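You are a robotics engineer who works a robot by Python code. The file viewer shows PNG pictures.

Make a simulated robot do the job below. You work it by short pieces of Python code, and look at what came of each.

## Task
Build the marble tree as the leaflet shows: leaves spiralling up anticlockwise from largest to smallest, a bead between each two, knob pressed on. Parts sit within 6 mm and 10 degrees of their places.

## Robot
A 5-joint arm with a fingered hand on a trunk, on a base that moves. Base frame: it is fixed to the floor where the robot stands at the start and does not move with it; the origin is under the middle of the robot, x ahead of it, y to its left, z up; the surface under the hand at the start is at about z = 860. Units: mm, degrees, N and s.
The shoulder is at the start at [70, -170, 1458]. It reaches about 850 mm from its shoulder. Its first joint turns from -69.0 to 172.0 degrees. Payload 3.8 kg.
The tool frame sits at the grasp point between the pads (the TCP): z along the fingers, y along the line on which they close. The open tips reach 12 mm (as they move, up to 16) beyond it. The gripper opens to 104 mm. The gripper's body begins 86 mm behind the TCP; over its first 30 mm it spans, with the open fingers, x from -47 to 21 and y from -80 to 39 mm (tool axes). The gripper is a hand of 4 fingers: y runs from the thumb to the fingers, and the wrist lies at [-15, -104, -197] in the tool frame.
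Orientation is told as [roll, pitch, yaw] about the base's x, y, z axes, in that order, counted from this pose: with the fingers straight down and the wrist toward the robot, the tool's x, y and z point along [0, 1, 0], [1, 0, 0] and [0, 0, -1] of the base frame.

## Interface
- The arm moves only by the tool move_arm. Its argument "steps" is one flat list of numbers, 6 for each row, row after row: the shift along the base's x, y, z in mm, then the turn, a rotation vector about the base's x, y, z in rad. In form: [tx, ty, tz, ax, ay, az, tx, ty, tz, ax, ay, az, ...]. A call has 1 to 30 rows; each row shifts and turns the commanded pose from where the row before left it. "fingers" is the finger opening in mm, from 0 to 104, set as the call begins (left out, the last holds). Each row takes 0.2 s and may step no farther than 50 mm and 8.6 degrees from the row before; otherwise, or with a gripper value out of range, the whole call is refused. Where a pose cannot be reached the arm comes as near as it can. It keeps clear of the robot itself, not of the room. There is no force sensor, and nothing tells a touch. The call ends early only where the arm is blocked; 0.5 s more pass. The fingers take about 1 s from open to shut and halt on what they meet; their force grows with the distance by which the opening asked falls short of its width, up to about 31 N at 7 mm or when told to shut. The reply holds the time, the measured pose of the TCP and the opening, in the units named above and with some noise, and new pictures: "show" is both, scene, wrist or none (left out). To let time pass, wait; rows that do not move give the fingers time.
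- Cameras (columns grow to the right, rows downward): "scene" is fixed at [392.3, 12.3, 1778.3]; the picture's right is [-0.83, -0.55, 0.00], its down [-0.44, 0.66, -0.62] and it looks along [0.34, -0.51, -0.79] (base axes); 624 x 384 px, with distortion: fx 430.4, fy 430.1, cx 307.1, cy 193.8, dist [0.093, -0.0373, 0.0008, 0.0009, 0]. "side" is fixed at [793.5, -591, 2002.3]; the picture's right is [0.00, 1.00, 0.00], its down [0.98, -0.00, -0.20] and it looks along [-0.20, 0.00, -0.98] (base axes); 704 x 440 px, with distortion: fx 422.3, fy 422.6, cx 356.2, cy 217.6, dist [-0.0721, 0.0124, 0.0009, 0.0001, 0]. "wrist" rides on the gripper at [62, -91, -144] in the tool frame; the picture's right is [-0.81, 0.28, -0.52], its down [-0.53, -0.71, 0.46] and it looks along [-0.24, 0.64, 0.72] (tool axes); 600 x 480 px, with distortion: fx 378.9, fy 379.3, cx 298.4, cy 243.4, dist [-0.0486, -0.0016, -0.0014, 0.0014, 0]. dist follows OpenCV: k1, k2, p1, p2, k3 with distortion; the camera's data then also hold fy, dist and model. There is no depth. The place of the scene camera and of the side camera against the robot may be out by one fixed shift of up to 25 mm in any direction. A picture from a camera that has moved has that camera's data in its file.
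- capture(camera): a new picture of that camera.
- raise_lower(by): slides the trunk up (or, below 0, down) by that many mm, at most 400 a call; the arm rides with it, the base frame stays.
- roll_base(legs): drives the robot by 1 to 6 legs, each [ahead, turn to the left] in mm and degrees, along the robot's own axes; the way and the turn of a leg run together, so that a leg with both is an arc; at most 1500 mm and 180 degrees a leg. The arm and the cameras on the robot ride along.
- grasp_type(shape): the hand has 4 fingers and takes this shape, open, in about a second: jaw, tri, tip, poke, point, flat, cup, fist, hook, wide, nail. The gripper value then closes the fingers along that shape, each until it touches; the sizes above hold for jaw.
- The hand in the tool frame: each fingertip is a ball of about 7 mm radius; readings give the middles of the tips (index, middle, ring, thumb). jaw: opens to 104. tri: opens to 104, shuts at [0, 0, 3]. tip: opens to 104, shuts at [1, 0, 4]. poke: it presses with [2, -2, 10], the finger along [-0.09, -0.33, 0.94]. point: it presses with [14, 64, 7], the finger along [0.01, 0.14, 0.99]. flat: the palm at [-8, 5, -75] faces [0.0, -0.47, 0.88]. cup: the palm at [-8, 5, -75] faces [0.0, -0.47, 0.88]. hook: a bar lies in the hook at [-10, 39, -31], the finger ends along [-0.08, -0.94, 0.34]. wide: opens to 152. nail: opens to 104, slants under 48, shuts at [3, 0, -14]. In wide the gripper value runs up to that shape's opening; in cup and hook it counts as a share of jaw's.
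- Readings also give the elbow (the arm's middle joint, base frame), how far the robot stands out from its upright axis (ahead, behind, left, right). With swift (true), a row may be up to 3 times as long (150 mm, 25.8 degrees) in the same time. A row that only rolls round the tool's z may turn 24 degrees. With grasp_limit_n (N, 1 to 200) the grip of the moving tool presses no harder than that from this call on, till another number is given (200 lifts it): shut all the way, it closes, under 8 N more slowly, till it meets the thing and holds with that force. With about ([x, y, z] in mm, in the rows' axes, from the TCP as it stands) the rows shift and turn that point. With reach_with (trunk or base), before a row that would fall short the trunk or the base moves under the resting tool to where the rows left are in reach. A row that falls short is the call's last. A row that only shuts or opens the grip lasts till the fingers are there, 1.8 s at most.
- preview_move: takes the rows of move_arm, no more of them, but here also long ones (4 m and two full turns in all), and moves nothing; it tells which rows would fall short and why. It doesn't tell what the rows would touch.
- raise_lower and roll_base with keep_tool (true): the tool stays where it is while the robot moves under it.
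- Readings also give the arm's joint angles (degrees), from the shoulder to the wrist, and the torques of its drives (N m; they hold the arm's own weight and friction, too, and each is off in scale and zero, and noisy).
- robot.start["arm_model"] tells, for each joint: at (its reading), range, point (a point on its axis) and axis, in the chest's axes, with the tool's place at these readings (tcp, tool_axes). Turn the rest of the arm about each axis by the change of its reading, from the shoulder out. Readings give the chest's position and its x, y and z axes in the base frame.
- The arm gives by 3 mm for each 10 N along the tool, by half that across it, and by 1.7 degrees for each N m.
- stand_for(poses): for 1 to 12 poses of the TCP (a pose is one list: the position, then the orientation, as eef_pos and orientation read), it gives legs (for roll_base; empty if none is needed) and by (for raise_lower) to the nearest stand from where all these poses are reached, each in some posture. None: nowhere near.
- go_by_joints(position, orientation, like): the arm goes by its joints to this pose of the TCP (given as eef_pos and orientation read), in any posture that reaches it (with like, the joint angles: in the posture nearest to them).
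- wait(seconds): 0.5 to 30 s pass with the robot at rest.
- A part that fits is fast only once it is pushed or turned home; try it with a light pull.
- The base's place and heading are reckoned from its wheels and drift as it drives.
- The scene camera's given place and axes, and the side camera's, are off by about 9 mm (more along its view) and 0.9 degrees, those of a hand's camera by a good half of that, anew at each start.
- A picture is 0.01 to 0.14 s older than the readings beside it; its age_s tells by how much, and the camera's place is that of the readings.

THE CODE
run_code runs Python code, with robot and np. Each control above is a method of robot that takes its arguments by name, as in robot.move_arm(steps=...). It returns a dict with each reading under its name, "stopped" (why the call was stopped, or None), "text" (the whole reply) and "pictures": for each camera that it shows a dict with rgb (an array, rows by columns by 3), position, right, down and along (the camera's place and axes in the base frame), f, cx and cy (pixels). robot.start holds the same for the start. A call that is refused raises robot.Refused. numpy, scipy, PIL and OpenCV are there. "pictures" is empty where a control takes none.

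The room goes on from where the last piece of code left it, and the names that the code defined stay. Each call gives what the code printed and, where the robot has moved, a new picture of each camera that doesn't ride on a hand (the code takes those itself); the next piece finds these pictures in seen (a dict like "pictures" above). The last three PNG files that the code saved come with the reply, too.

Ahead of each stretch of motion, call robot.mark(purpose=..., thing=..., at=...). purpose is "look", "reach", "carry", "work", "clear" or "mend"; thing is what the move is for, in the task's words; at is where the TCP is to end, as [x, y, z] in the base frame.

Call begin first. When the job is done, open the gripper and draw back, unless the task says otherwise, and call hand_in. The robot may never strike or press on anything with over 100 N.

Request:
begin()

```text
The code runs in /workdir/runs/start0.
time_s: 0.0
eef_pos: [408.0, -642.9, 1101.5]
orientation: [0.0, 0.0, 0.1]
grip_width: 103.5
shape: jaw
fingertips: [[6.0, 57.8, 3.0], [-10.6, 59.0, 4.2], [-28.2, 59.3, 0.0], [0.5, -59.0, 1.7]]
joint angles: [-53.0, 100.6, 0.0, 62.5, 0.0, 27.5, 100.6]
joint torques: [6.99, 10.23, 1.0, -2.47, 0.22, 0.06, 0.24]
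elbow: [138.4, -503.8, 1472.5]
trunk travel left (down, up): [-910.0, 30.0]
robot x, y, heading: [3.2, 2.0, 0.2]
stands out: [484.0, 272.0, 309.0, 707.0]
chest position: [-0.0, -0.5, 1457.6]
chest axes: [[1.0, 0.0, 0.0], [0.0, 1.0, 0.0003], [0.0, -0.0003, 1.0]]
at 0 s; pictures: scene, side
```

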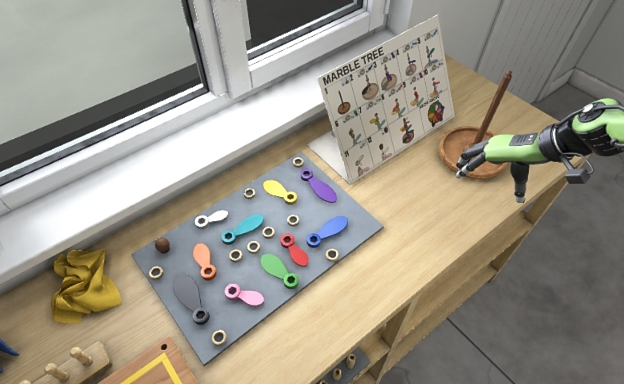

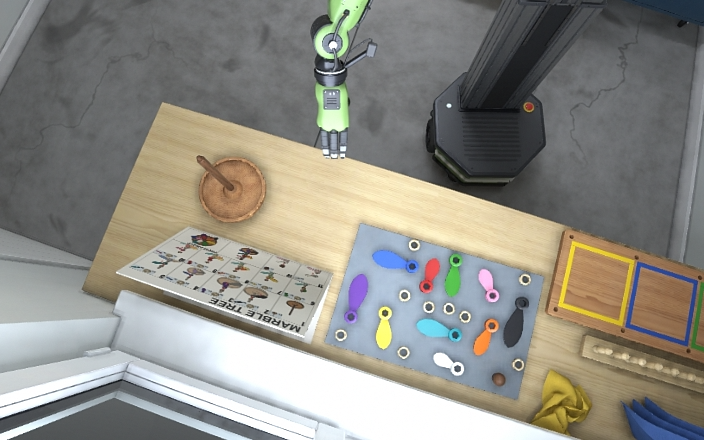

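```python
import cv2, json
from PIL import Image
print(robot.start.keys())
for k,v in robot.start.items():
    if k not in('pictures','text'): print(k, v)
print({k:{a:(b if a!='rgb' else b.shape) for a,b in v.items()} for k,v in robot.start['pictures'].items()})
def save(img,name,s=1,box=None):
    if box is not None:
        img=img[box[1]:box[3],box[0]:box[2]]
    if s!=1: img=cv2.resize(img,None,fx=s,fy=s,interpolation=cv2.INTER_CUBIC)
    Image.fromarray(np.clip(img,0,255).astype(np.uint8)).save(name)
def cap(c,n=1):
    ps=[robot.capture(camera=c)['pictures'][c] for i in range(n)]
    p=dict(ps[-1]); p['rgb']=np.mean([q['rgb'].astype(float) for q in ps],0)
    return p
sc=cap('scene',8); sd=cap('side',8); wr=cap('wrist',2)
save(sc['rgb'],'a.png',7,(305,5,470,190))
save(sd['rgb'],'b.png',5,(310,210,560,410))
save(wr['rgb'],'c.png',2)
print({a:b for a,b in wr.items() if a!='rgb'})
```

```text
dict_keys(['stopped', 'text', 'time_s', 'eef_pos', 'orientation', 'grip_width', 'shape', 'fingertips', 'joint angles', 'joint torques', 'elbow', 'trunk travel left (down, up)', 'robot x, y, heading', 'stands out', 'chest position', 'chest axes', 'pictures', 'arm_model'])
stopped None
time_s 0.0
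eef_pos [408.0, -642.9, 1101.5]
orientation [0.0, 0.0, 0.1]
grip_width 103.5
shape jaw
fingertips [[6.0, 57.8, 3.0], [-10.6, 59.0, 4.2], [-28.2, 59.3, 0.0], [0.5, -59.0, 1.7]]
joint angles [-53.0, 100.6, 0.0, 62.5, 0.0, 27.5, 100.6]
joint torques [6.99, 10.23, 1.0, -2.47, 0.22, 0.06, 0.24]
elbow [138.4, -503.8, 1472.5]
trunk travel left (down, up) [-910.0, 30.0]
robot x, y, heading [3.2, 2.0, 0.2]
stands out [484.0, 272.0, 309.0, 707.0]
chest position [-0.0, -0.5, 1457.6]
chest axes [[1.0, 0.0, 0.0], [0.0, 1.0, 0.0003], [0.0, -0.0003, 1.0]]
arm_model {'at': [-53.0, 100.6, 0.0, 62.53, 0.0, 27.48, 100.6], 'range': [[-66.0, 170.0], [-23.0, 147.0], [0.0, 0.0], [2.0, 144.0], [0.0, 0.0], [-115.0, 115.0], [-172.0, 172.0]], 'point': [[70.0, -99.9, 0.1], [70.0, -169.1, 0.1], [84.9, -269.2, 11.4], [137.7, -502.8, 14.2], [187.9, -569.8, -31.6], [303.9, -657.3, -158.3], [337.0, -657.3, -202.2]], 'axis': [[0.0, -1.0, 0.0003], [-0.6018, 0.0003, 0.7986], [0.0, 0.0, 0.0], [0.785, 0.1842, 0.5915], [0.0, 0.0, 0.0], [0.785, 0.1842, 0.5915], [0.6018, -0.0002, -0.7986]], 'slides': [False, False, False, False, False, False, False], 'tcp': [408.4, -642.3, -355.6], 'tool_axes': [[-0.0001, 1.0, -0.0003], [1.0, 0.0001, 0.0], [0.0, -0.0003, -1.0]]}
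{'scene': {'position': array([ 392.3,   12.3, 1778.3]), 'right': array([-0.8326, -0.5538,  0.    ]), 'down': array([-0.4362,  0.6559, -0.6161]), 'along': array([ 0.3412, -0.513 , -0.7877]), 'f': 430.4, 'cx': 307.1, 'cy': 193.8, 'fy': 430.1, 'dist': array([ 0.093 , -0.0373,  0.0008,  0.0009,  0.    ]), 'model': 'radial', 'age_s': 0.034, 'rgb': (384, 624, 3)}, 'wrist': {'position': array([ 316.3, -580.2, 1245.4]), 'right': array([ 0.2751, -0.8104,  0.5172]), 'down': array([-0.7136, -0.5326, -0.455 ]), 'along': array([ 0.6442, -0.244 , -0.7249]), 'f': 378.9, 'cx': 298.4, 'cy': 243.4, 'fy': 379.3, 'dist': array([-0.0486, -0.0016, -0.0014,  0.0014,  0.    ]), 'model': 'radial', 'age_s': 0.036, 'rgb': (480, 600, 3)}, 'side': {'position': array([ 793.5, -591. , 2002.3]), 'right': array([0.0023, 1.    , 0.    ]), 'down': array([ 0.9799, -0.0023, -0.1994]), 'along': array([-1.994e-01,  5.000e-04, -9.799e-01]), 'f': 422.3, 'cx': 356.2, 'cy': 217.6, 'fy': 422.6, 'dist': array([-0.0721,  0.0124,  0.0009,  0.0001,  0.    ]), 'model': 'radial', 'age_s': 0.054, 'rgb': (440, 704, 3)}}
{'position': array([ 316.3, -580.2, 1245.4]), 'right': array([ 0.2751, -0.8104,  0.5172]), 'down': array([-0.7136, -0.5326, -0.455 ]), 'along': array([ 0.6442, -0.244 , -0.7249]), 'f': 378.9, 'cx': 298.4, 'cy': 243.4, 'fy': 379.3, 'dist': array([-0.0486, -0.0016, -0.0014,  0.0014,  0.    ]), 'model': 'radial', 'age_s': 0.036}
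at 0 s; pictures: a.png, b.png, c.png
```

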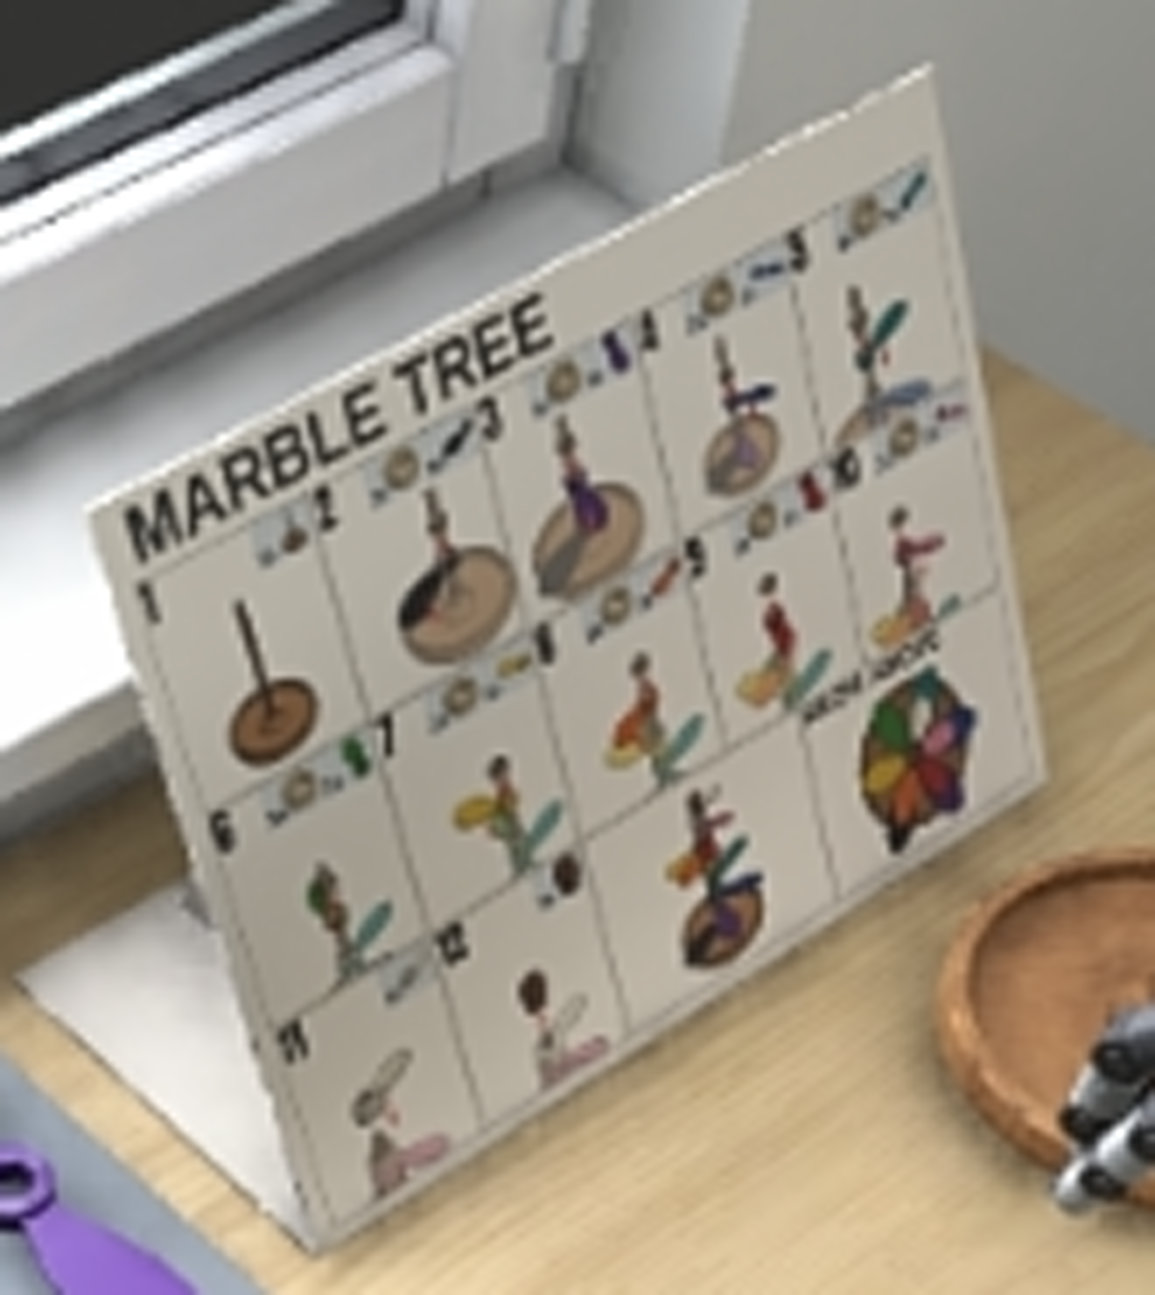

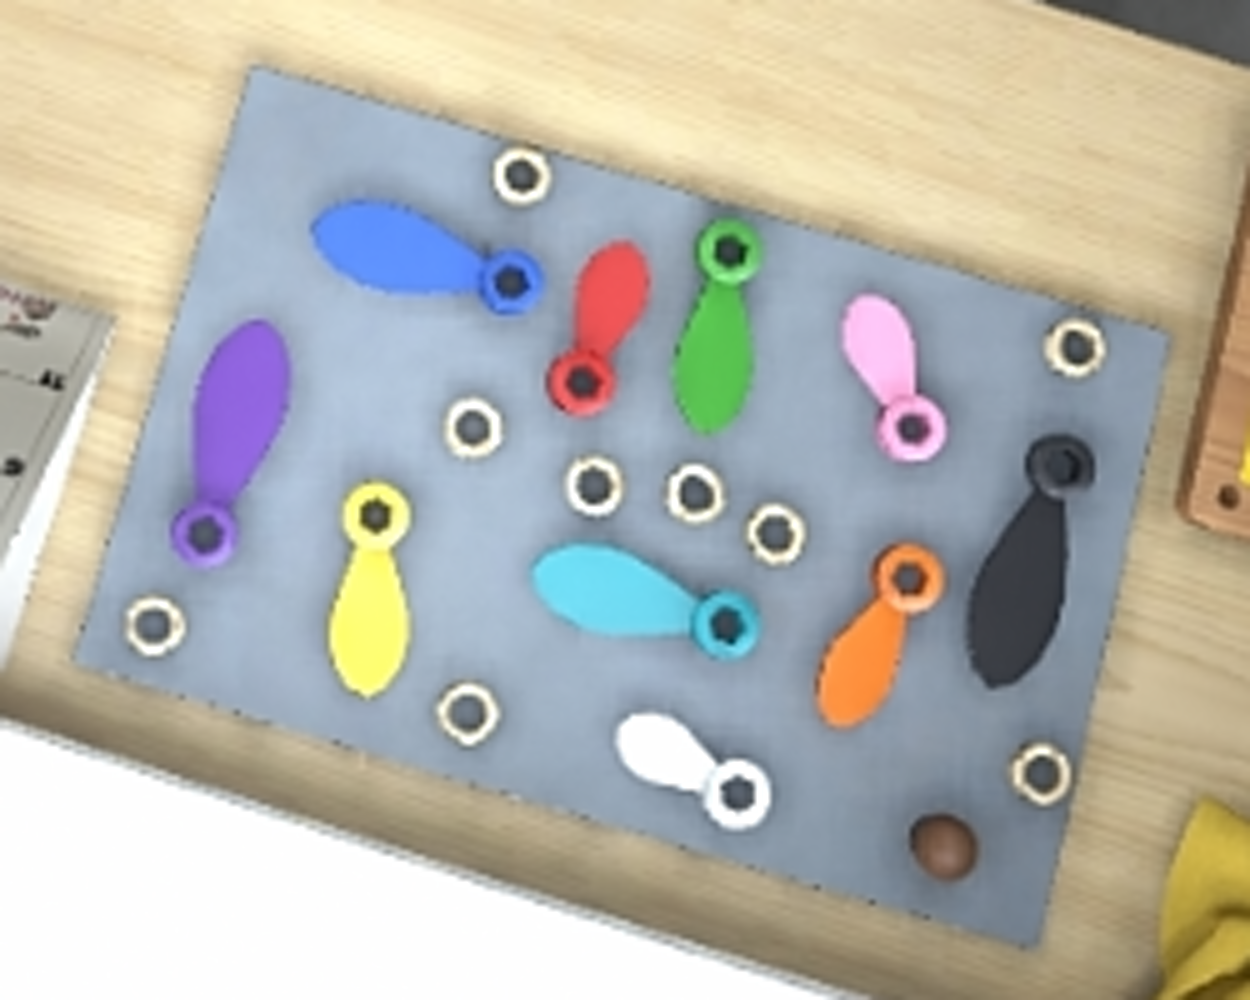

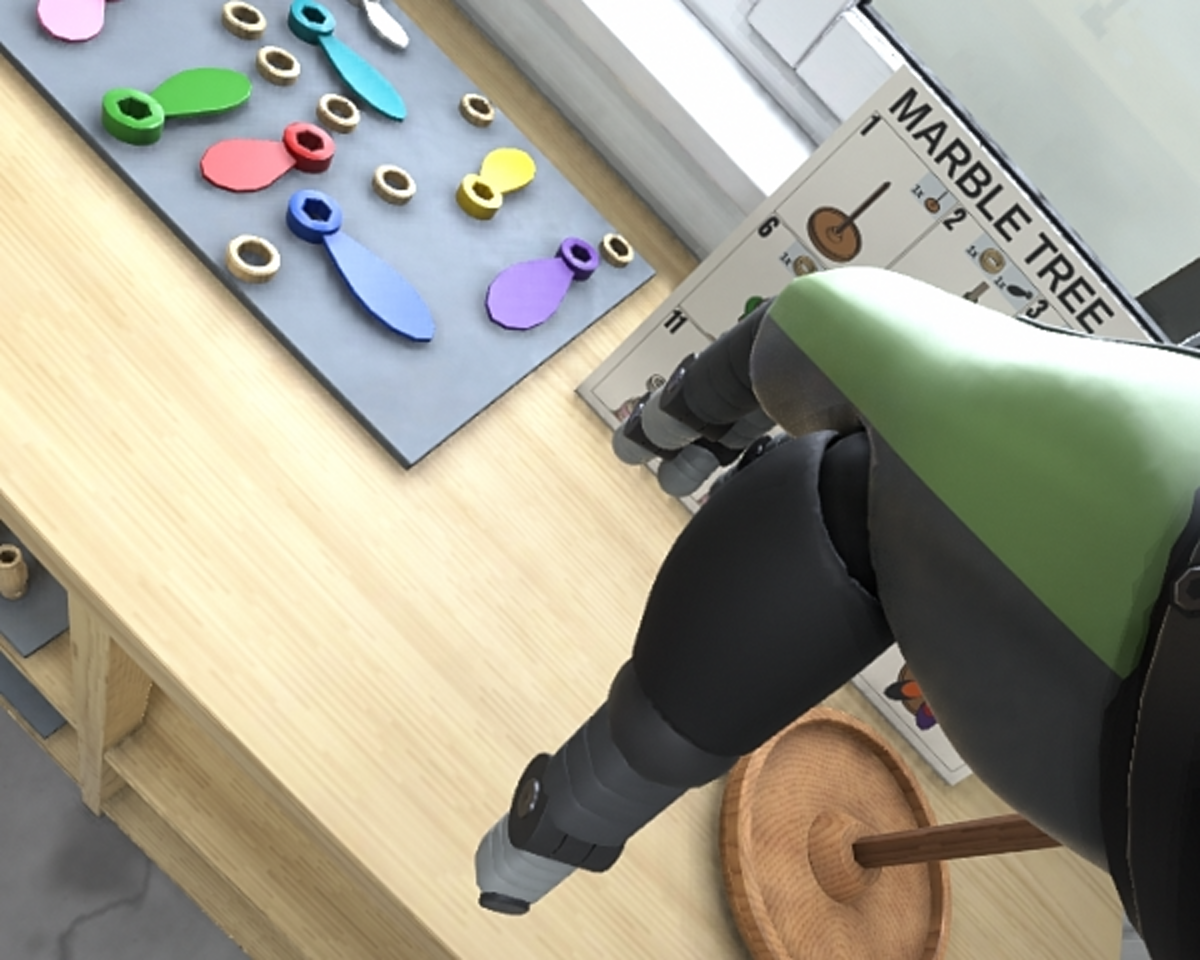

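```python
sc=cap('scene',16); sd=cap('side',16); wr=cap('wrist',16)
save(wr['rgb'],'a.png',5,(340,330,600,480))
save(wr['rgb'],'b.png',4,(0,0,340,240))
save(sd['rgb'],'c.png',5,(105,140,345,350))
print(robot.start['text'])
```

```text
time_s: 0.0
eef_pos: [408.0, -642.9, 1101.5]
orientation: [0.0, 0.0, 0.1]
grip_width: 103.5
shape: jaw
fingertips: [[6.0, 57.8, 3.0], [-10.6, 59.0, 4.2], [-28.2, 59.3, 0.0], [0.5, -59.0, 1.7]]
joint angles: [-53.0, 100.6, 0.0, 62.5, 0.0, 27.5, 100.6]
joint torques: [6.99, 10.23, 1.0, -2.47, 0.22, 0.06, 0.24]
elbow: [138.4, -503.8, 1472.5]
trunk travel left (down, up): [-910.0, 30.0]
robot x, y, heading: [3.2, 2.0, 0.2]
stands out: [484.0, 272.0, 309.0, 707.0]
chest position: [-0.0, -0.5, 1457.6]
chest axes: [[1.0, 0.0, 0.0], [0.0, 1.0, 0.0003], [0.0, -0.0003, 1.0]]
at 0 s; pictures: a.png, b.png, c.png
```

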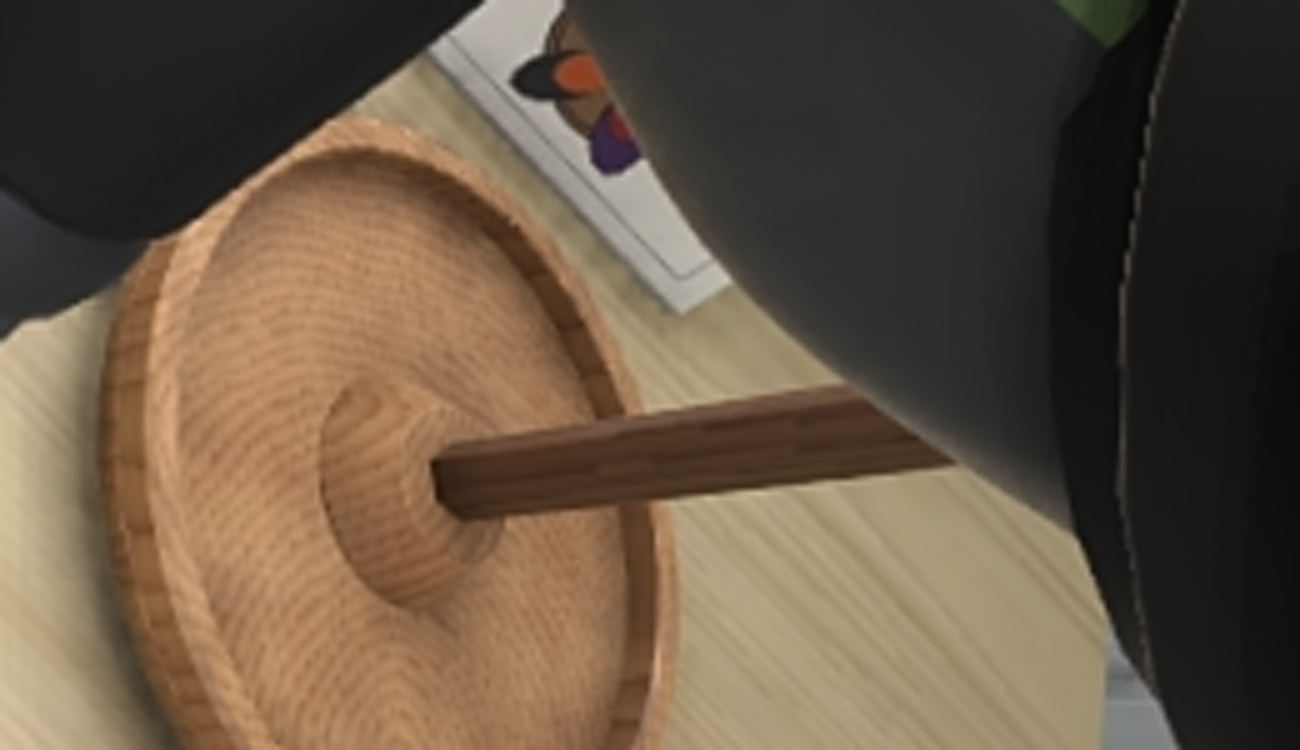

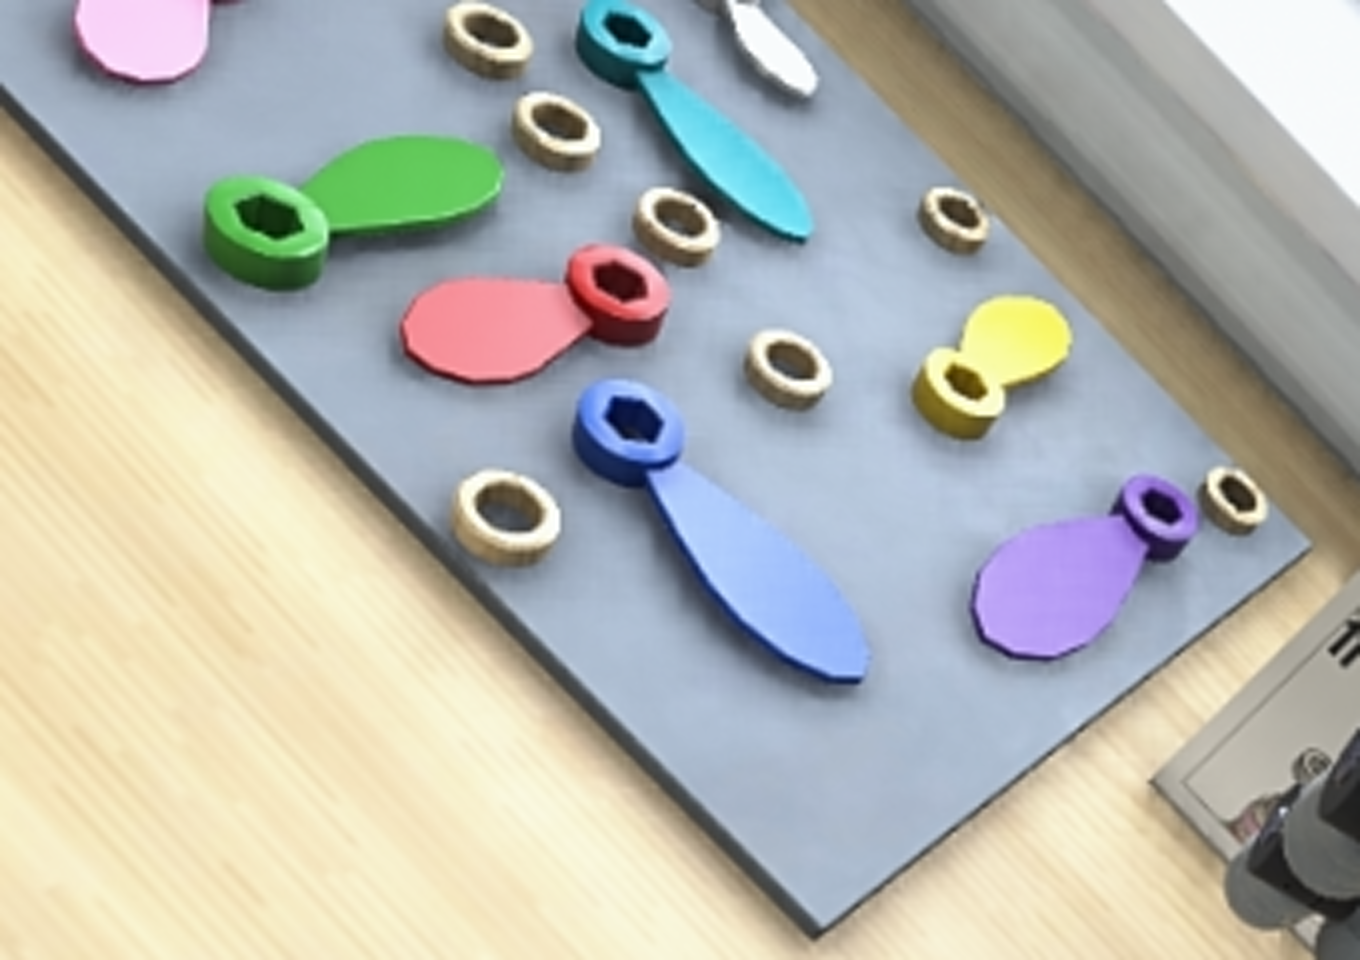

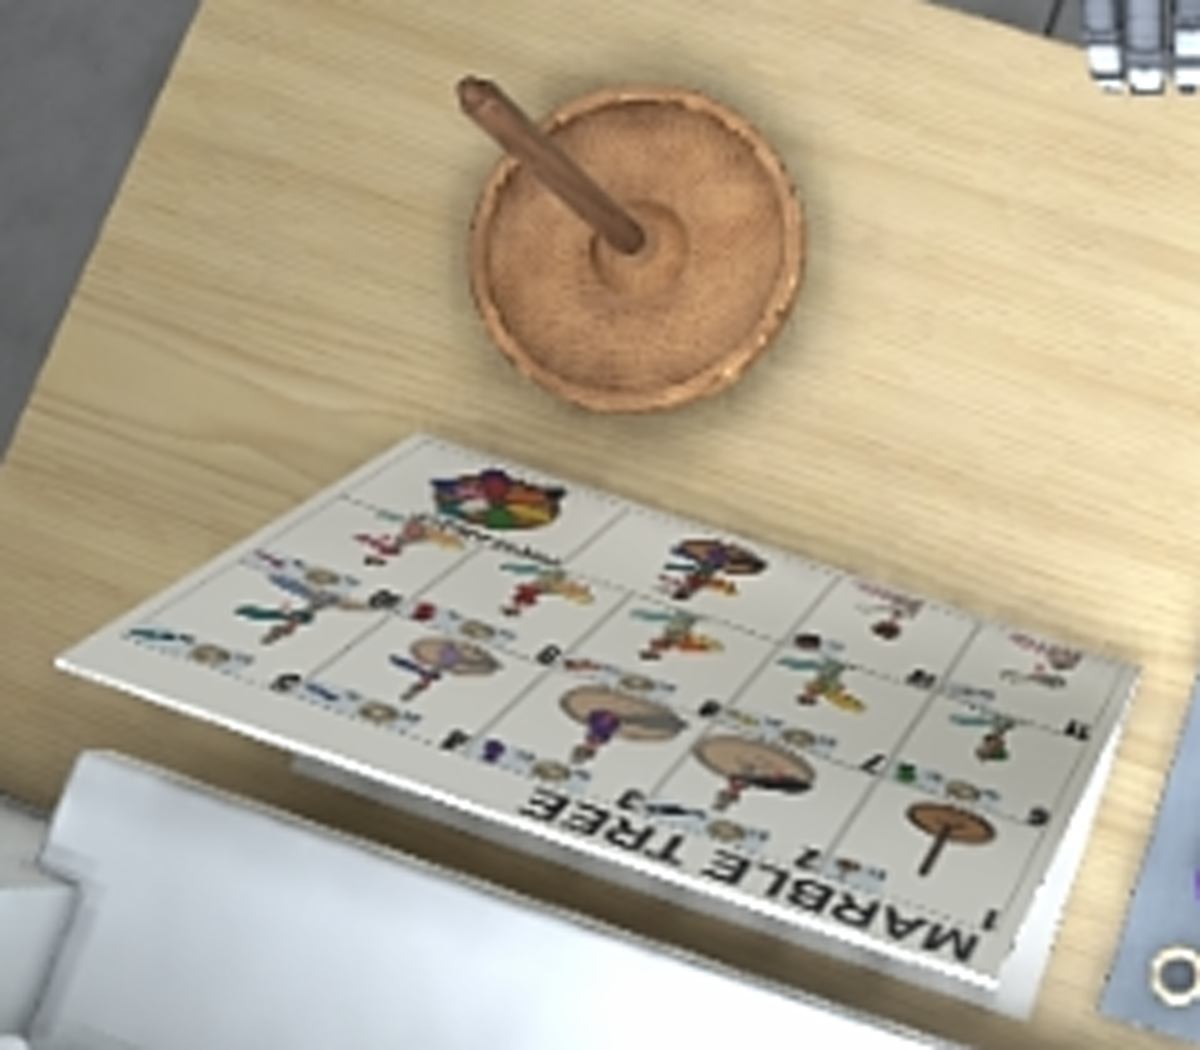

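```python
from scipy.optimize import least_squares
from scipy.spatial.transform import Rotation as Rot
np.set_printoptions(precision=2,suppress=True,linewidth=160)
def Kof(p): return np.array([[p['f'],0,p['cx']],[0,p['fy'],p['cy']],[0,0,1.]])
def Rof(p):
    M=np.array([p['right'],p['down'],p['along']],float)
    u,s,vt=np.linalg.svd(M); return u@vt
def proj(p,X):
    X=np.atleast_2d(np.array(X,float)); c=(X-p['position'])@Rof(p).T
    x=c[:,0]/c[:,2]; y=c[:,1]/c[:,2]; k1,k2,p1,p2,k3=p['dist']; r2=x*x+y*y
    g=1+k1*r2+k2*r2*r2+k3*r2**3
    return np.c_[p['f']*(x*g+2*p1*x*y+p2*(r2+2*x*x))+p['cx'], p['fy']*(y*g+p1*(r2+2*y*y)+2*p2*x*y)+p['cy']]
def ray(p,uv):
    uv=np.atleast_2d(np.array(uv,float))
    n=cv2.undistortPointsIter(uv.reshape(-1,1,2),Kof(p),np.array(p['dist']),None,None,(3,50,1e-10)).reshape(-1,2)
    d=np.c_[n,np.ones(len(n))]@Rof(p); return d/np.linalg.norm(d,axis=1)[:,None]
def onz(p,uv,z):
    d=ray(p,uv); t=(z-p['position'][2])/d[:,2]; return p['position']+d*t[:,None]
def tri(obs):
    A=np.zeros((3,3));b=np.zeros(3)
    for p,uv in obs:
        d=ray(p,uv)[0]; M=np.eye(3)-np.outer(d,d); A+=M; b+=M@p['position']
    X=np.linalg.solve(A,b); return X,[proj(p,X)[0]-uv for p,uv in obs]
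def un(pt,s,o): return (np.array(pt,float)+0.5)/s-0.5+np.array(o)
S={'blue':(511,282),'red':(581,382),'green':(729,251),'pink':(912,428),'black':(1061,465),'orange':(909,578),'teal':(726,624),'white':(738,793),'yellow':(376,514),'purple':(204,535),
'b1':(521,176),'b2':(473,428),'b3':(594,486),'b4':(694,493),'b5':(776,534),'b6':(1075,347),'b7':(1041,773),'b8':(468,713),'b9':(155,626),'knob':(943,847)}
S={k:un(v,5,(310,210)) for k,v in S.items()}
for k,v in S.items(): print(k,onz(sd,v,872)[0])
save(sc['rgb'],'a.png',5,(125,145,390,370))
save(sc['rgb'],'b.png',8,(425,55,545,195))
def rect(p,x0,x1,y0,y1,z,s):
    xs=np.arange(x1,x0,-1/s); ys=np.arange(y1,y0,-1/s)
    Y,X=np.meshgrid(ys,xs); uv=proj(p,np.c_[X.ravel(),Y.ravel(),np.full(X.size,z)])
    return cv2.remap(p['rgb'].astype(np.float32),uv[:,0].reshape(X.shape).astype(np.float32),uv[:,1].reshape(X.shape).astype(np.float32),cv2.INTER_CUBIC)
save(rect(sd,200,1200,-1300,200,860,0.8),'c.png')
```

```text
blue [ 695.81 -442.07  872.  ]
red [ 748.95 -406.21  872.  ]
green [ 679.76 -324.    872.  ]
pink [ 774.47 -230.1   872.  ]
black [ 794.75 -150.77  872.  ]
orange [ 852.23 -236.17  872.  ]
teal [ 874.57 -334.05  872.  ]
white [ 959.64 -331.14  872.  ]
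yellow [ 817.   -516.08  872.  ]
purple [ 827.5  -606.24  872.  ]
b1 [ 638.73 -435.1   872.  ]
b2 [ 772.71 -464.19  872.  ]
b3 [ 803.21 -401.04  872.  ]
b4 [ 807.24 -348.25  872.  ]
b5 [ 828.81 -305.68  872.  ]
b6 [ 732.52 -138.57  872.  ]
b7 [ 952.25 -171.91  872.  ]
b8 [ 918.28 -469.86  872.  ]
b9 [ 873.84 -631.71  872.  ]
knob [ 988.19 -225.56  872.  ]
at 0 s; pictures: a.png, b.png, c.png
```

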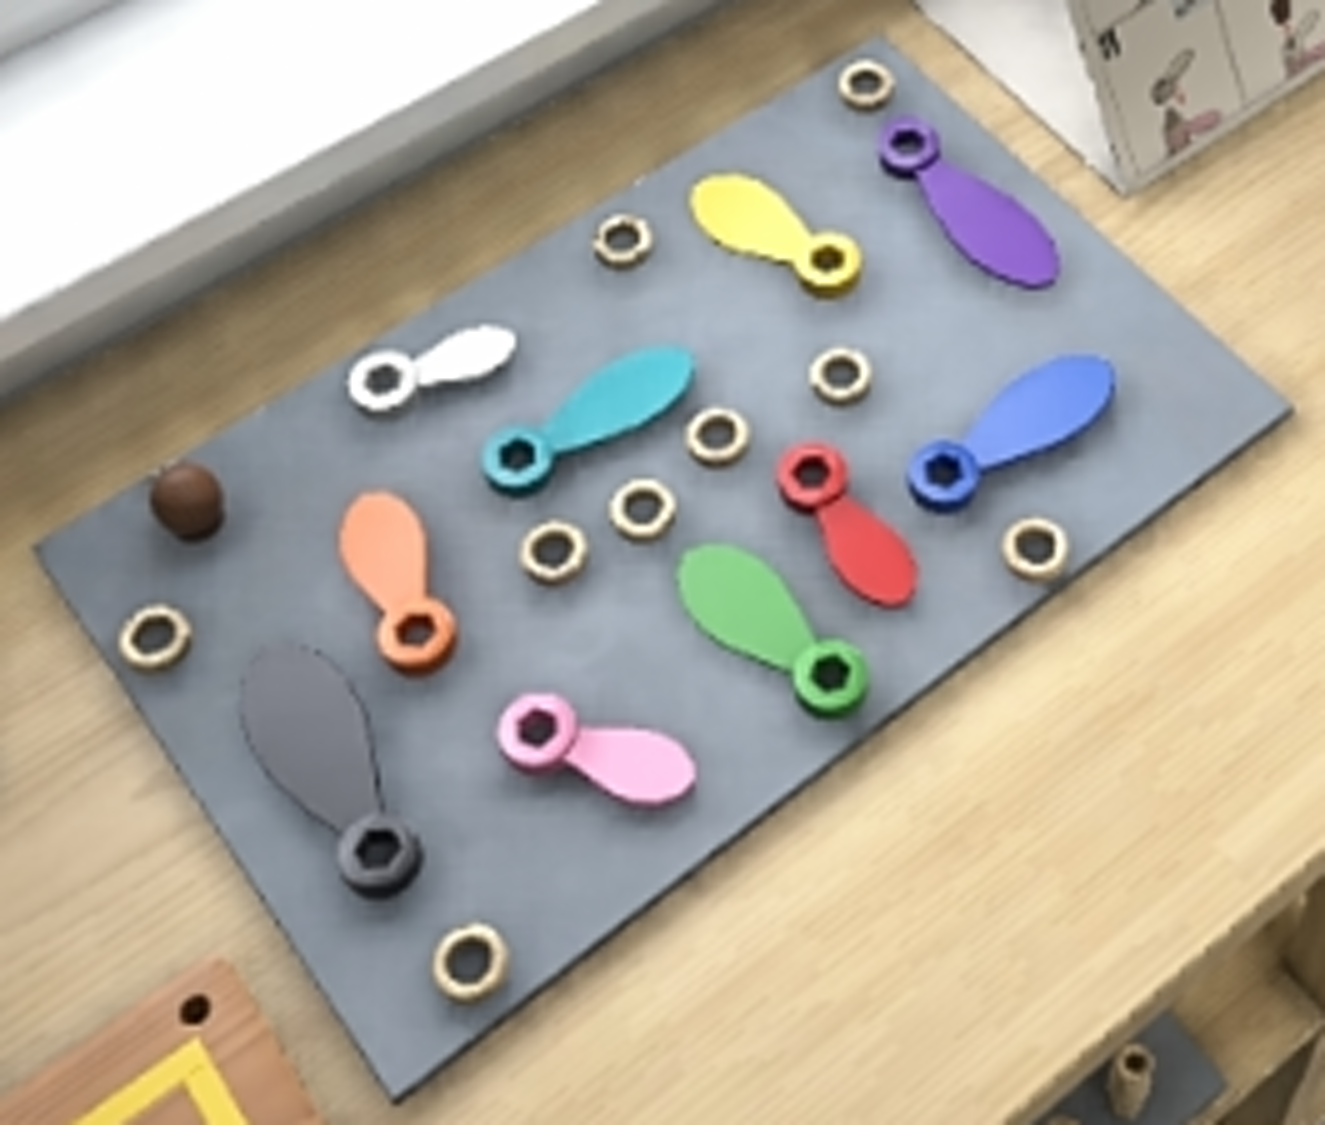

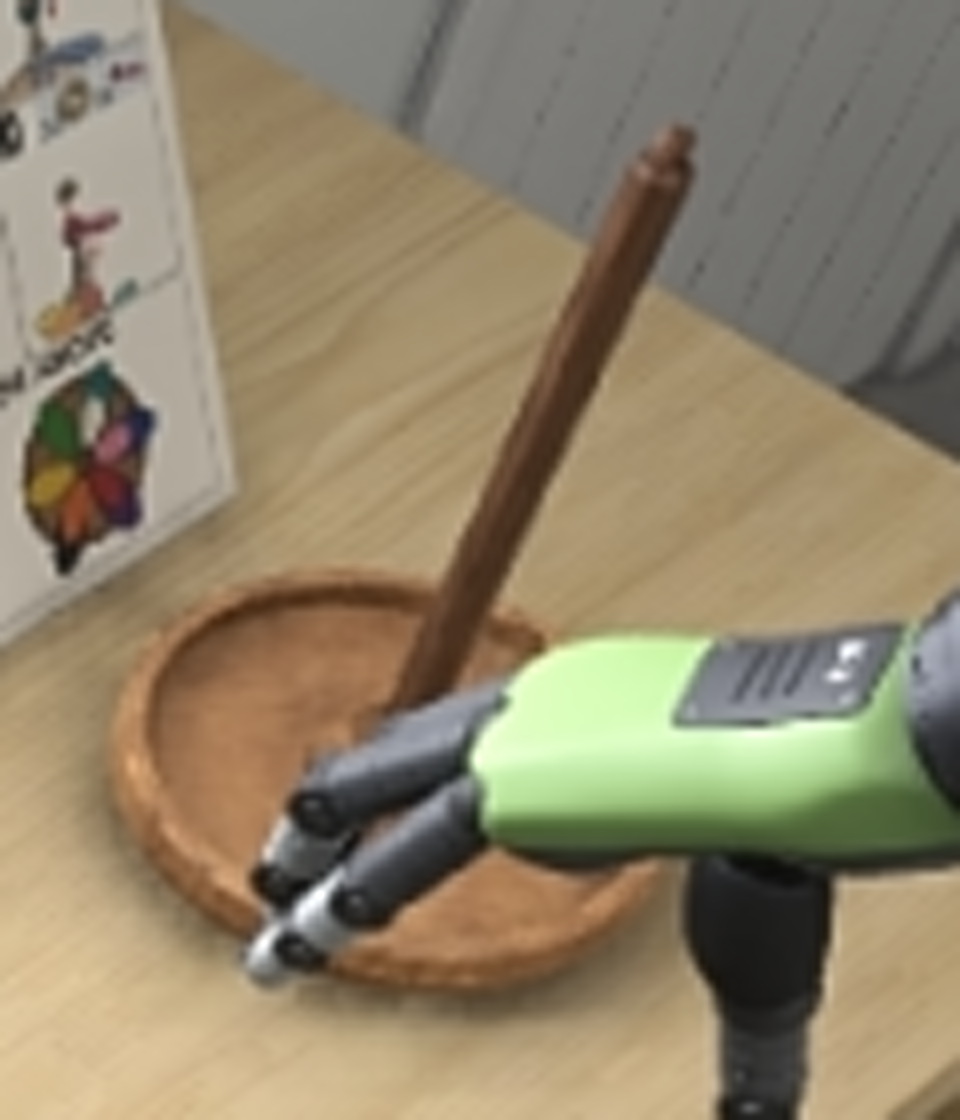

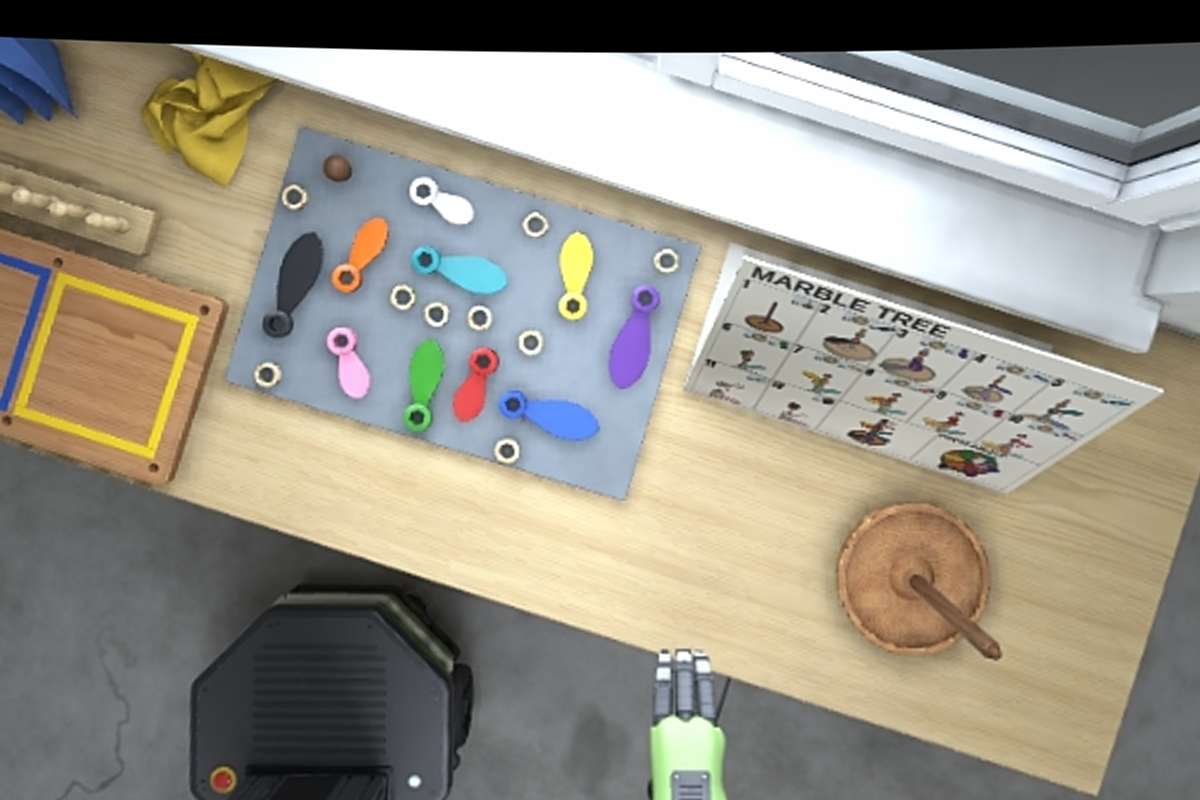

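```python
C={'b9':(866,82),'purple':(908,142),'yellow':(828,258),'b8':(623,238),'white':(383,378),'teal':(517,455),'b2':(841,373),'b3':(717,433),'b4':(643,507),'b5':(554,549),'red':(812,472),'blue':(943,471),'b1':(1036,546),'green':(830,673),'pink':(538,728),'orange':(416,630),'black':(379,850),'b7':(155,635),'b6':(471,960),'knob':(186,498),
'm1':(876,36),'m2':(1293,408),'m3':(397,1099),'m4':(34,546)}
C={k:un(v,5,(125,145)) for k,v in C.items()}
W={'green':(267,216),'red':(618,283),'blue':(633,419),'teal':(627,30),'yellow':(962,380),'purple':(1158,507),'b1':(506,509),'b2':(789,363),'b3':(677,218),'b4':(557,123),'b5':(488,32),'b8':(955,213),'b9':(1234,494),'m2':(817,928),'m1':(1309,543)}
W={k:un(v,4,(0,0)) for k,v in W.items()}
for k,v in {'m2':(252,65),'m3':(1170,335),'m4':(1037,950),'m1':(75,660)}.items(): S[k]=un(v,5,(310,210))
C['tip']=un((681,130),8,(425,55)); S['tip']=un((473,87),5,(105,140))
C['L1']=un((86,510),7,(305,5)); S['L1']=un((995,988),5,(105,140)); W['L1']=un((906,64),2,(0,0))
C['L2']=un((931,63),7,(305,5)); S['L2']=un((55,664),5,(105,140))
C['L3']=un((1047,776),7,(305,5)); S['L3']=un((418,432),5,(105,140)); W['L3']=un((683,314),5,(340,330))
C['L4']=un((315,1254),7,(305,5)); S['L4']=un((1142,665),5,(105,140)); W['L4']=un((1149,782),4,(0,0))
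S['foot']=un((628,240),5,(105,140)); W['foot']=un((462,480),5,(340,330))
def adj(p,x):
    q=dict(p); R=Rot.from_rotvec(np.radians(x[3:6])).as_matrix()
    q['position']=np.array(p['position'])+x[:3]
    for k in('right','down','along'): q[k]=R@np.array(p[k])
    return q
names=list(S.keys())
X0=np.array([tri([(p,D[k]) for p,D in((sd,S),(sc,C),(wr,W)) if k in D])[0] for k in names])
leaves=['black','purple','blue','teal','green','yellow','orange','red','pink','white']; beads=['b%d'%i for i in range(1,10)]
def res(x):
    cams=[adj(sd,x[:6]),adj(sc,x[6:12]),adj(wr,x[12:18])]; zl,zb,zm=x[18:21]; X=x[21:].reshape(-1,3); r=[]
    for p,D in zip(cams,(S,C,W)):
        for i,k in enumerate(names):
            if k in D: r+=list((proj(p,X[i])[0]-D[k])/(0.3 if k[0] not in 'Lmf' else 0.6))
    r+=list(x[:3]/15)+list(x[3:6]/0.6)+list(x[6:9]/15)+list(x[9:12]/0.6)+list(x[12:15]/3)+list(x[15:18]/0.35)
    for i,k in enumerate(names):
        if k in leaves: r.append((X[i,2]-zl)/0.3)
        if k in beads: r.append((X[i,2]-zb)/0.3)
        if k in('m1','m2','m3','m4'): r.append((X[i,2]-zm)/0.3)
    return np.array(r)
o=least_squares(res,np.r_[np.zeros(18),878,872,863,X0.ravel()])
print(o.cost,len(o.fun),o.x[:21])
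P0=dict(zip(names,o.x[21:].reshape(-1,3)))
for k in names: print(k,P0[k])
sdx,scx,wrx=o.x[:6],o.x[6:12],o.x[12:18]
am=robot.start['arm_model']
JI=[0,1,3,5,6]
q0=np.array(am['at'])[JI]; AX=np.array(am['axis'])[JI]; AX/=np.linalg.norm(AX,axis=1)[:,None]; PT=np.array(am['point'])[JI]; RG=np.array(am['range'])[JI]
R0=np.array([[0,1,0],[1,0,0],[0,0,-1.]]).T
def rv(a,t):
    K=np.array([[0,-a[2],a[1]],[a[2],0,-a[0]],[-a[1],a[0],0]]); return np.eye(3)+np.sin(t)*K+(1-np.cos(t))*K@K
def fk(q,full=False):
    R=np.eye(3);t=np.zeros(3);pts=[];axs=[]
    for i in range(5):
        pts.append(R@PT[i]+t); axs.append(R@AX[i])
        Ri=rv(AX[i],np.radians(q[i]-q0[i])); t=t+R@(PT[i]-Ri@PT[i]); R=R@Ri
    p=R@np.array(am['tcp'])+t; Rt=R@np.array(am['tool_axes']).T
    return (p,Rt,np.array(pts),np.array(axs)) if full else (p,Rt)
print(fk(q0,True)); print(fk(np.zeros(5),True))
for st in ([0,0,-50,0,0,0],[0,0,-100,0,0,0],[0,0,-200,0,0,0],[100,0,0,0,0,0],[0,100,0,0,0,0],[0,0,0,0,0,0.5]):
    print(st,robot.preview_move(steps=st)['text'])
```

```text
19.49875511693107 197 [ -0.22 -17.59   0.52   0.4   -0.39   0.18  15.8   -8.15   4.31   1.07   0.45   0.47  -0.62   1.03  -0.19   0.11   0.65  -0.05 875.52 870.71 860.35]
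blue [ 703.53 -452.7   875.54]
red [ 755.76 -416.39  875.39]
green [ 686.86 -334.63  875.47]
pink [ 780.69 -239.93  875.5 ]
black [ 801.   -159.67  875.47]
orange [ 858.69 -245.73  875.52]
teal [ 881.79 -343.93  875.55]
white [ 966.52 -340.53  875.55]
yellow [ 824.83 -525.51  875.71]
purple [ 834.78 -615.19  875.49]
b1 [ 645.21 -444.9   870.69]
b2 [ 779.57 -473.8   870.63]
b3 [ 810.11 -409.85  870.74]
b4 [ 814.39 -356.9   870.74]
b5 [ 835.39 -314.81  870.69]
b6 [ 738.41 -146.49  870.7 ]
b7 [ 959.27 -179.1   870.72]
b8 [ 925.51 -478.84  870.71]
b9 [ 881.43 -641.02  870.73]
knob [ 993.9  -236.05  880.97]
m2 [ 582.71 -589.84  860.34]
m3 [730.58 -89.24 860.34]
m4 [1049.12 -182.66  860.35]
m1 [ 901.09 -682.62  860.36]
tip [ 492.33 -940.82 1144.28]
L1 [ 866.73 -710.31 1119.58]
L2 [  739.01 -1112.52  1119.76]
L3 [  593.83 -1066.55   859.73]
L4 [ 721.3  -663.88  855.5 ]
foot [ 492.47 -945.24  891.36]
(array([ 408.4, -642.3, -355.6]), array([[-0.,  1.,  0.],
       [ 1.,  0., -0.],
       [-0.,  0., -1.]]), array([[  70. ,  -99.9,    0.1],
       [  70. , -169.1,    0.1],
       [ 137.7, -502.8,   14.2],
       [ 303.9, -657.3, -158.3],
       [ 337. , -657.3, -202.2]]), array([[ 0.  , -1.  ,  0.  ],
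       [-0.6 ,  0.  ,  0.8 ],
       [ 0.78,  0.18,  0.59],
       [ 0.78,  0.18,  0.59],
       [ 0.6 , -0.  , -0.8 ]]))
(array([  34.62, -154.38, -843.35]), array([[ 0. ,  0.8, -0.6],
       [ 1. , -0. , -0. ],
       [-0. , -0.6, -0.8]]), array([[  70.  ,  -99.9 ,    0.1 ],
       [  70.02, -169.1 ,    0.11],
       [  99.6 , -169.24, -339.39],
       [  69.91, -169.32, -622.89],
       [  69.92, -169.36, -677.87]]), array([[ 0., -1.,  0.],
       [-1.,  0., -0.],
       [-0., -1.,  0.],
       [-0., -1.,  0.],
       [-0., -0., -1.]]))
[0, 0, -50, 0, 0, 0] would fall short: row 1 (row 1: the arm can't take that pose from this posture; short by 48.0 mm and 0.0 degrees; the last pose is in reach with the trunk moved by -50.0 mm; with reach_with the robot looks for a place from which the rows are in reach)
fingertips at the last pose, as now bent (base frame): [[466.0, -637.0, 1049.0], [467.0, -654.0, 1048.0], [467.0, -671.0, 1052.0], [349.0, -643.0, 1050.0]]
[0, 0, -100, 0, 0, 0] would fall short: row 1 (row 1: the arm can't take that pose from this posture; short by 98.0 mm and 0.0 degrees; the last pose is in reach with the trunk moved by -100.0 mm; with reach_with the robot looks for a place from which the rows are in reach)
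fingertips at the last pose, as now bent (base frame): [[466.0, -637.0, 999.0], [467.0, -654.0, 998.0], [467.0, -671.0, 1002.0], [349.0, -643.0, 1000.0]]
[0, 0, -200, 0, 0, 0] would fall short: row 1 (row 1: the arm can't take that pose from this posture; short by 198.0 mm and 0.0 degrees; the last pose is in reach with the trunk moved by -200.0 mm; with reach_with the robot looks for a place from which the rows are in reach)
fingertips at the last pose, as now bent (base frame): [[466.0, -637.0, 899.0], [467.0, -654.0, 898.0], [467.0, -671.0, 902.0], [349.0, -643.0, 900.0]]
[100, 0, 0, 0, 0, 0] would fall short: row 1 (row 1: the arm can't take that pose from this posture; short by 98.0 mm and 0.0 degrees; no clear posture reaches the last pose from here; it does with the base 100.0 mm ahead and 0.0 to the left; with reach_with the robot looks for a place from which the rows are in reach)
fingertips at the last pose, as now bent (base frame): [[566.0, -637.0, 1099.0], [567.0, -654.0, 1098.0], [567.0, -671.0, 1102.0], [449.0, -643.0, 1100.0]]
[0, 100, 0, 0, 0, 0] would fall short: row 1 (row 1: the arm can't take that pose from this posture; short by 98.0 mm and 0.0 degrees; no clear posture reaches the last pose from here; with reach_with the robot looks for a place from which the rows are in reach)
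fingertips at the last pose, as now bent (base frame): [[466.0, -537.0, 1099.0], [467.0, -554.0, 1098.0], [467.0, -571.0, 1102.0], [349.0, -543.0, 1100.0]]
[0, 0, 0, 0, 0, 0.5] would fall short: row 1 (row 1: the arm can't take that pose from this posture; short by 1.0 mm and 27.0 degrees; the last pose is in reach with the trunk moved by -350.0 mm; with reach_with the robot looks for a place from which the rows are in reach)
fingertips at the last pose, as now bent (base frame): [[456.0, -610.0, 1099.0], [465.0, -624.0, 1098.0], [474.0, -639.0, 1102.0], [357.0, -671.0, 1100.0]]
at 0 s; pictures: scene, side
```

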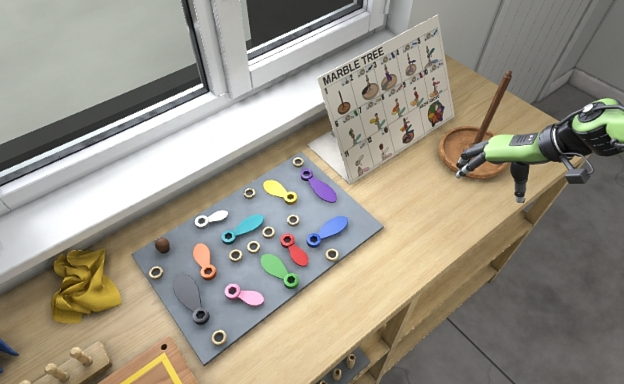

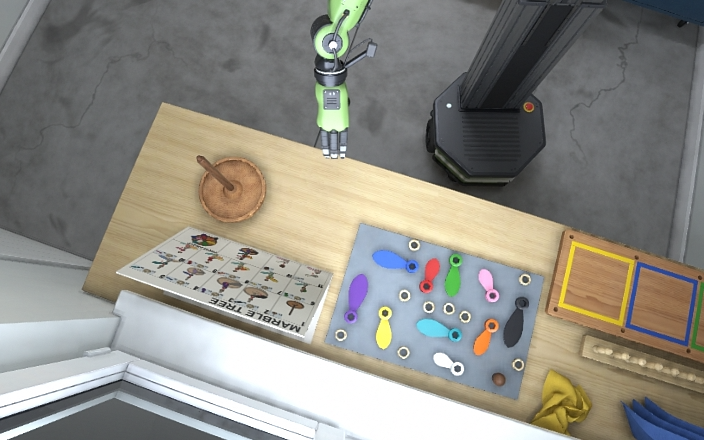

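```python
pz,Rz,ptz,axz=fk(np.zeros(5),True)
SH=np.array([70.0,-169.15,0.1]); WT=Rz.T@(ptz[3]-pz); A7=Rz.T@axz[4]; print(WT,A7)
LU=339.5; OU=29.6; LF=np.hypot(29.69,283.5); AF0=np.degrees(np.arctan2(-29.69,283.5))
def wrap(a): return (a+180)%360-180
def armcore(Wv,a7,s1,s2):
    # Wv: (N,3) wrist rel. shoulder
    n=np.cross(Wv,a7); n=s1*n/np.maximum(np.linalg.norm(n,axis=1),1e-9)[:,None]   # J4 axis
    u=np.cross(n,[0,1.,0]); u=s2*u/np.maximum(np.linalg.norm(u,axis=1),1e-9)[:,None]  # 'forward' = -J2 axis
    d=np.cross(u,n)
    E=LU*d+OU*u
    return n,u,d,E,np.linalg.norm(Wv-E,axis=1)-LF
ZS=np.arange(-700,701,10.)
def qfrom(Wv,Rt,s1,s2):
    a7=Rt@A7; n,u,d,E,e=[v[0] for v in armcore(Wv[None],a7,s1,s2)]
    q1=np.degrees(np.arctan2(u[2],u[0])); d0=np.array([u[2],0,-u[0]])
    q2=np.degrees(np.arctan2(-d[1],d@d0)); F=Wv-E
    q4=wrap(np.degrees(np.arctan2(F@u,F@d))-AF0); q6=wrap(np.degrees(np.arctan2(a7@u,a7@d))-q4)
    xt=Rt[:,0]; q7=np.degrees(np.arctan2(np.cross(-n,xt)@a7,-n@xt))
    return np.array([q1,q2,q4,q6,q7]),e
def ikz(xy,Rt,marg=3):
    """chest-frame xy and tool R -> list of (q, tcp z rel chest)"""
    Wb=np.array([xy[0],xy[1],0.])+Rt@WT-SH; a7=Rt@A7; out=[]
    Wv=np.c_[np.full(len(ZS),Wb[0]),np.full(len(ZS),Wb[1]),ZS]
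    for s1 in(1,-1):
        for s2 in (1,-1):
            e=armcore(Wv,a7,s1,s2)[4]
            for i in np.nonzero(e[:-1]*e[1:]<0)[0]:
                a,b=ZS[i],ZS[i+1];ea,eb=e[i],e[i+1]
                for it in range(3):
                    z=a-ea*(b-a)/(eb-ea); ez=armcore(np.array([[Wb[0],Wb[1],z]]),a7,s1,s2)[4][0]
                    if ez*ea>0:a,ea=z,ez
                    else:b,eb=z,ez
                    if abs(ez)<0.01:break
                q,ee=qfrom(np.array([Wb[0],Wb[1],z]),Rt,s1,s2)
                if abs(ee)<0.5 and np.all(q>RG[:,0]+marg) and np.all(q<RG[:,1]-marg): out.append((q,z-Wb[2]))
    return out
def Rz_(a): return rv([0,0,1.],np.radians(a))
def Rtool(yaw,tilt=0,pitch=0):
    # tilt>0: body leans toward tool -x (post passes on +x side)
    return Rz_(yaw)@R0@rv([0,1.,0],np.radians(tilt))@rv([1.,0,0],np.radians(pitch))
print(ikz([408.4,-642.3],Rtool(0)))
for q,z in ikz([408.4,-642.3],Rtool(28.6)): print(q,z,fk(q))
print(Rtool(0,30))
import matplotlib
```

```text
[ -15.02 -104.5  -197.3 ] [-0.   0.6  0.8]
[(array([-53.  , 100.6 ,  62.52,  27.48, 100.6 ]), np.float64(-355.772100110846)), (array([ 127.  ,   52.64,   21.5 , -111.5 ,  -52.64]), np.float64(111.6283376477918))]
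[-51.5  106.18  45.78  61.67  83.39] -266.2654509883558 (array([ 408.4 , -642.34, -266.06]), array([[-0.48,  0.88,  0.  ],
       [ 0.88,  0.48, -0.  ],
       [-0.  , -0.  , -1.  ]]))
[-46.17 120.81   6.72 102.88  98.81] 0.33867652573493956 (array([ 408.39, -642.23,    0.54]), array([[-0.48,  0.88,  0.  ],
       [ 0.88,  0.48, -0.  ],
       [-0.  , -0.  , -1.  ]]))
[[ 0.    1.    0.  ]
 [ 0.87  0.    0.5 ]
 [ 0.5   0.   -0.87]]
Traceback (most recent call last):
  File "code5", line 44, in <module>
    import matplotlib
ModuleNotFoundError: No module named 'matplotlib'
at 0 s; pictures: none, as the robot has not moved
```

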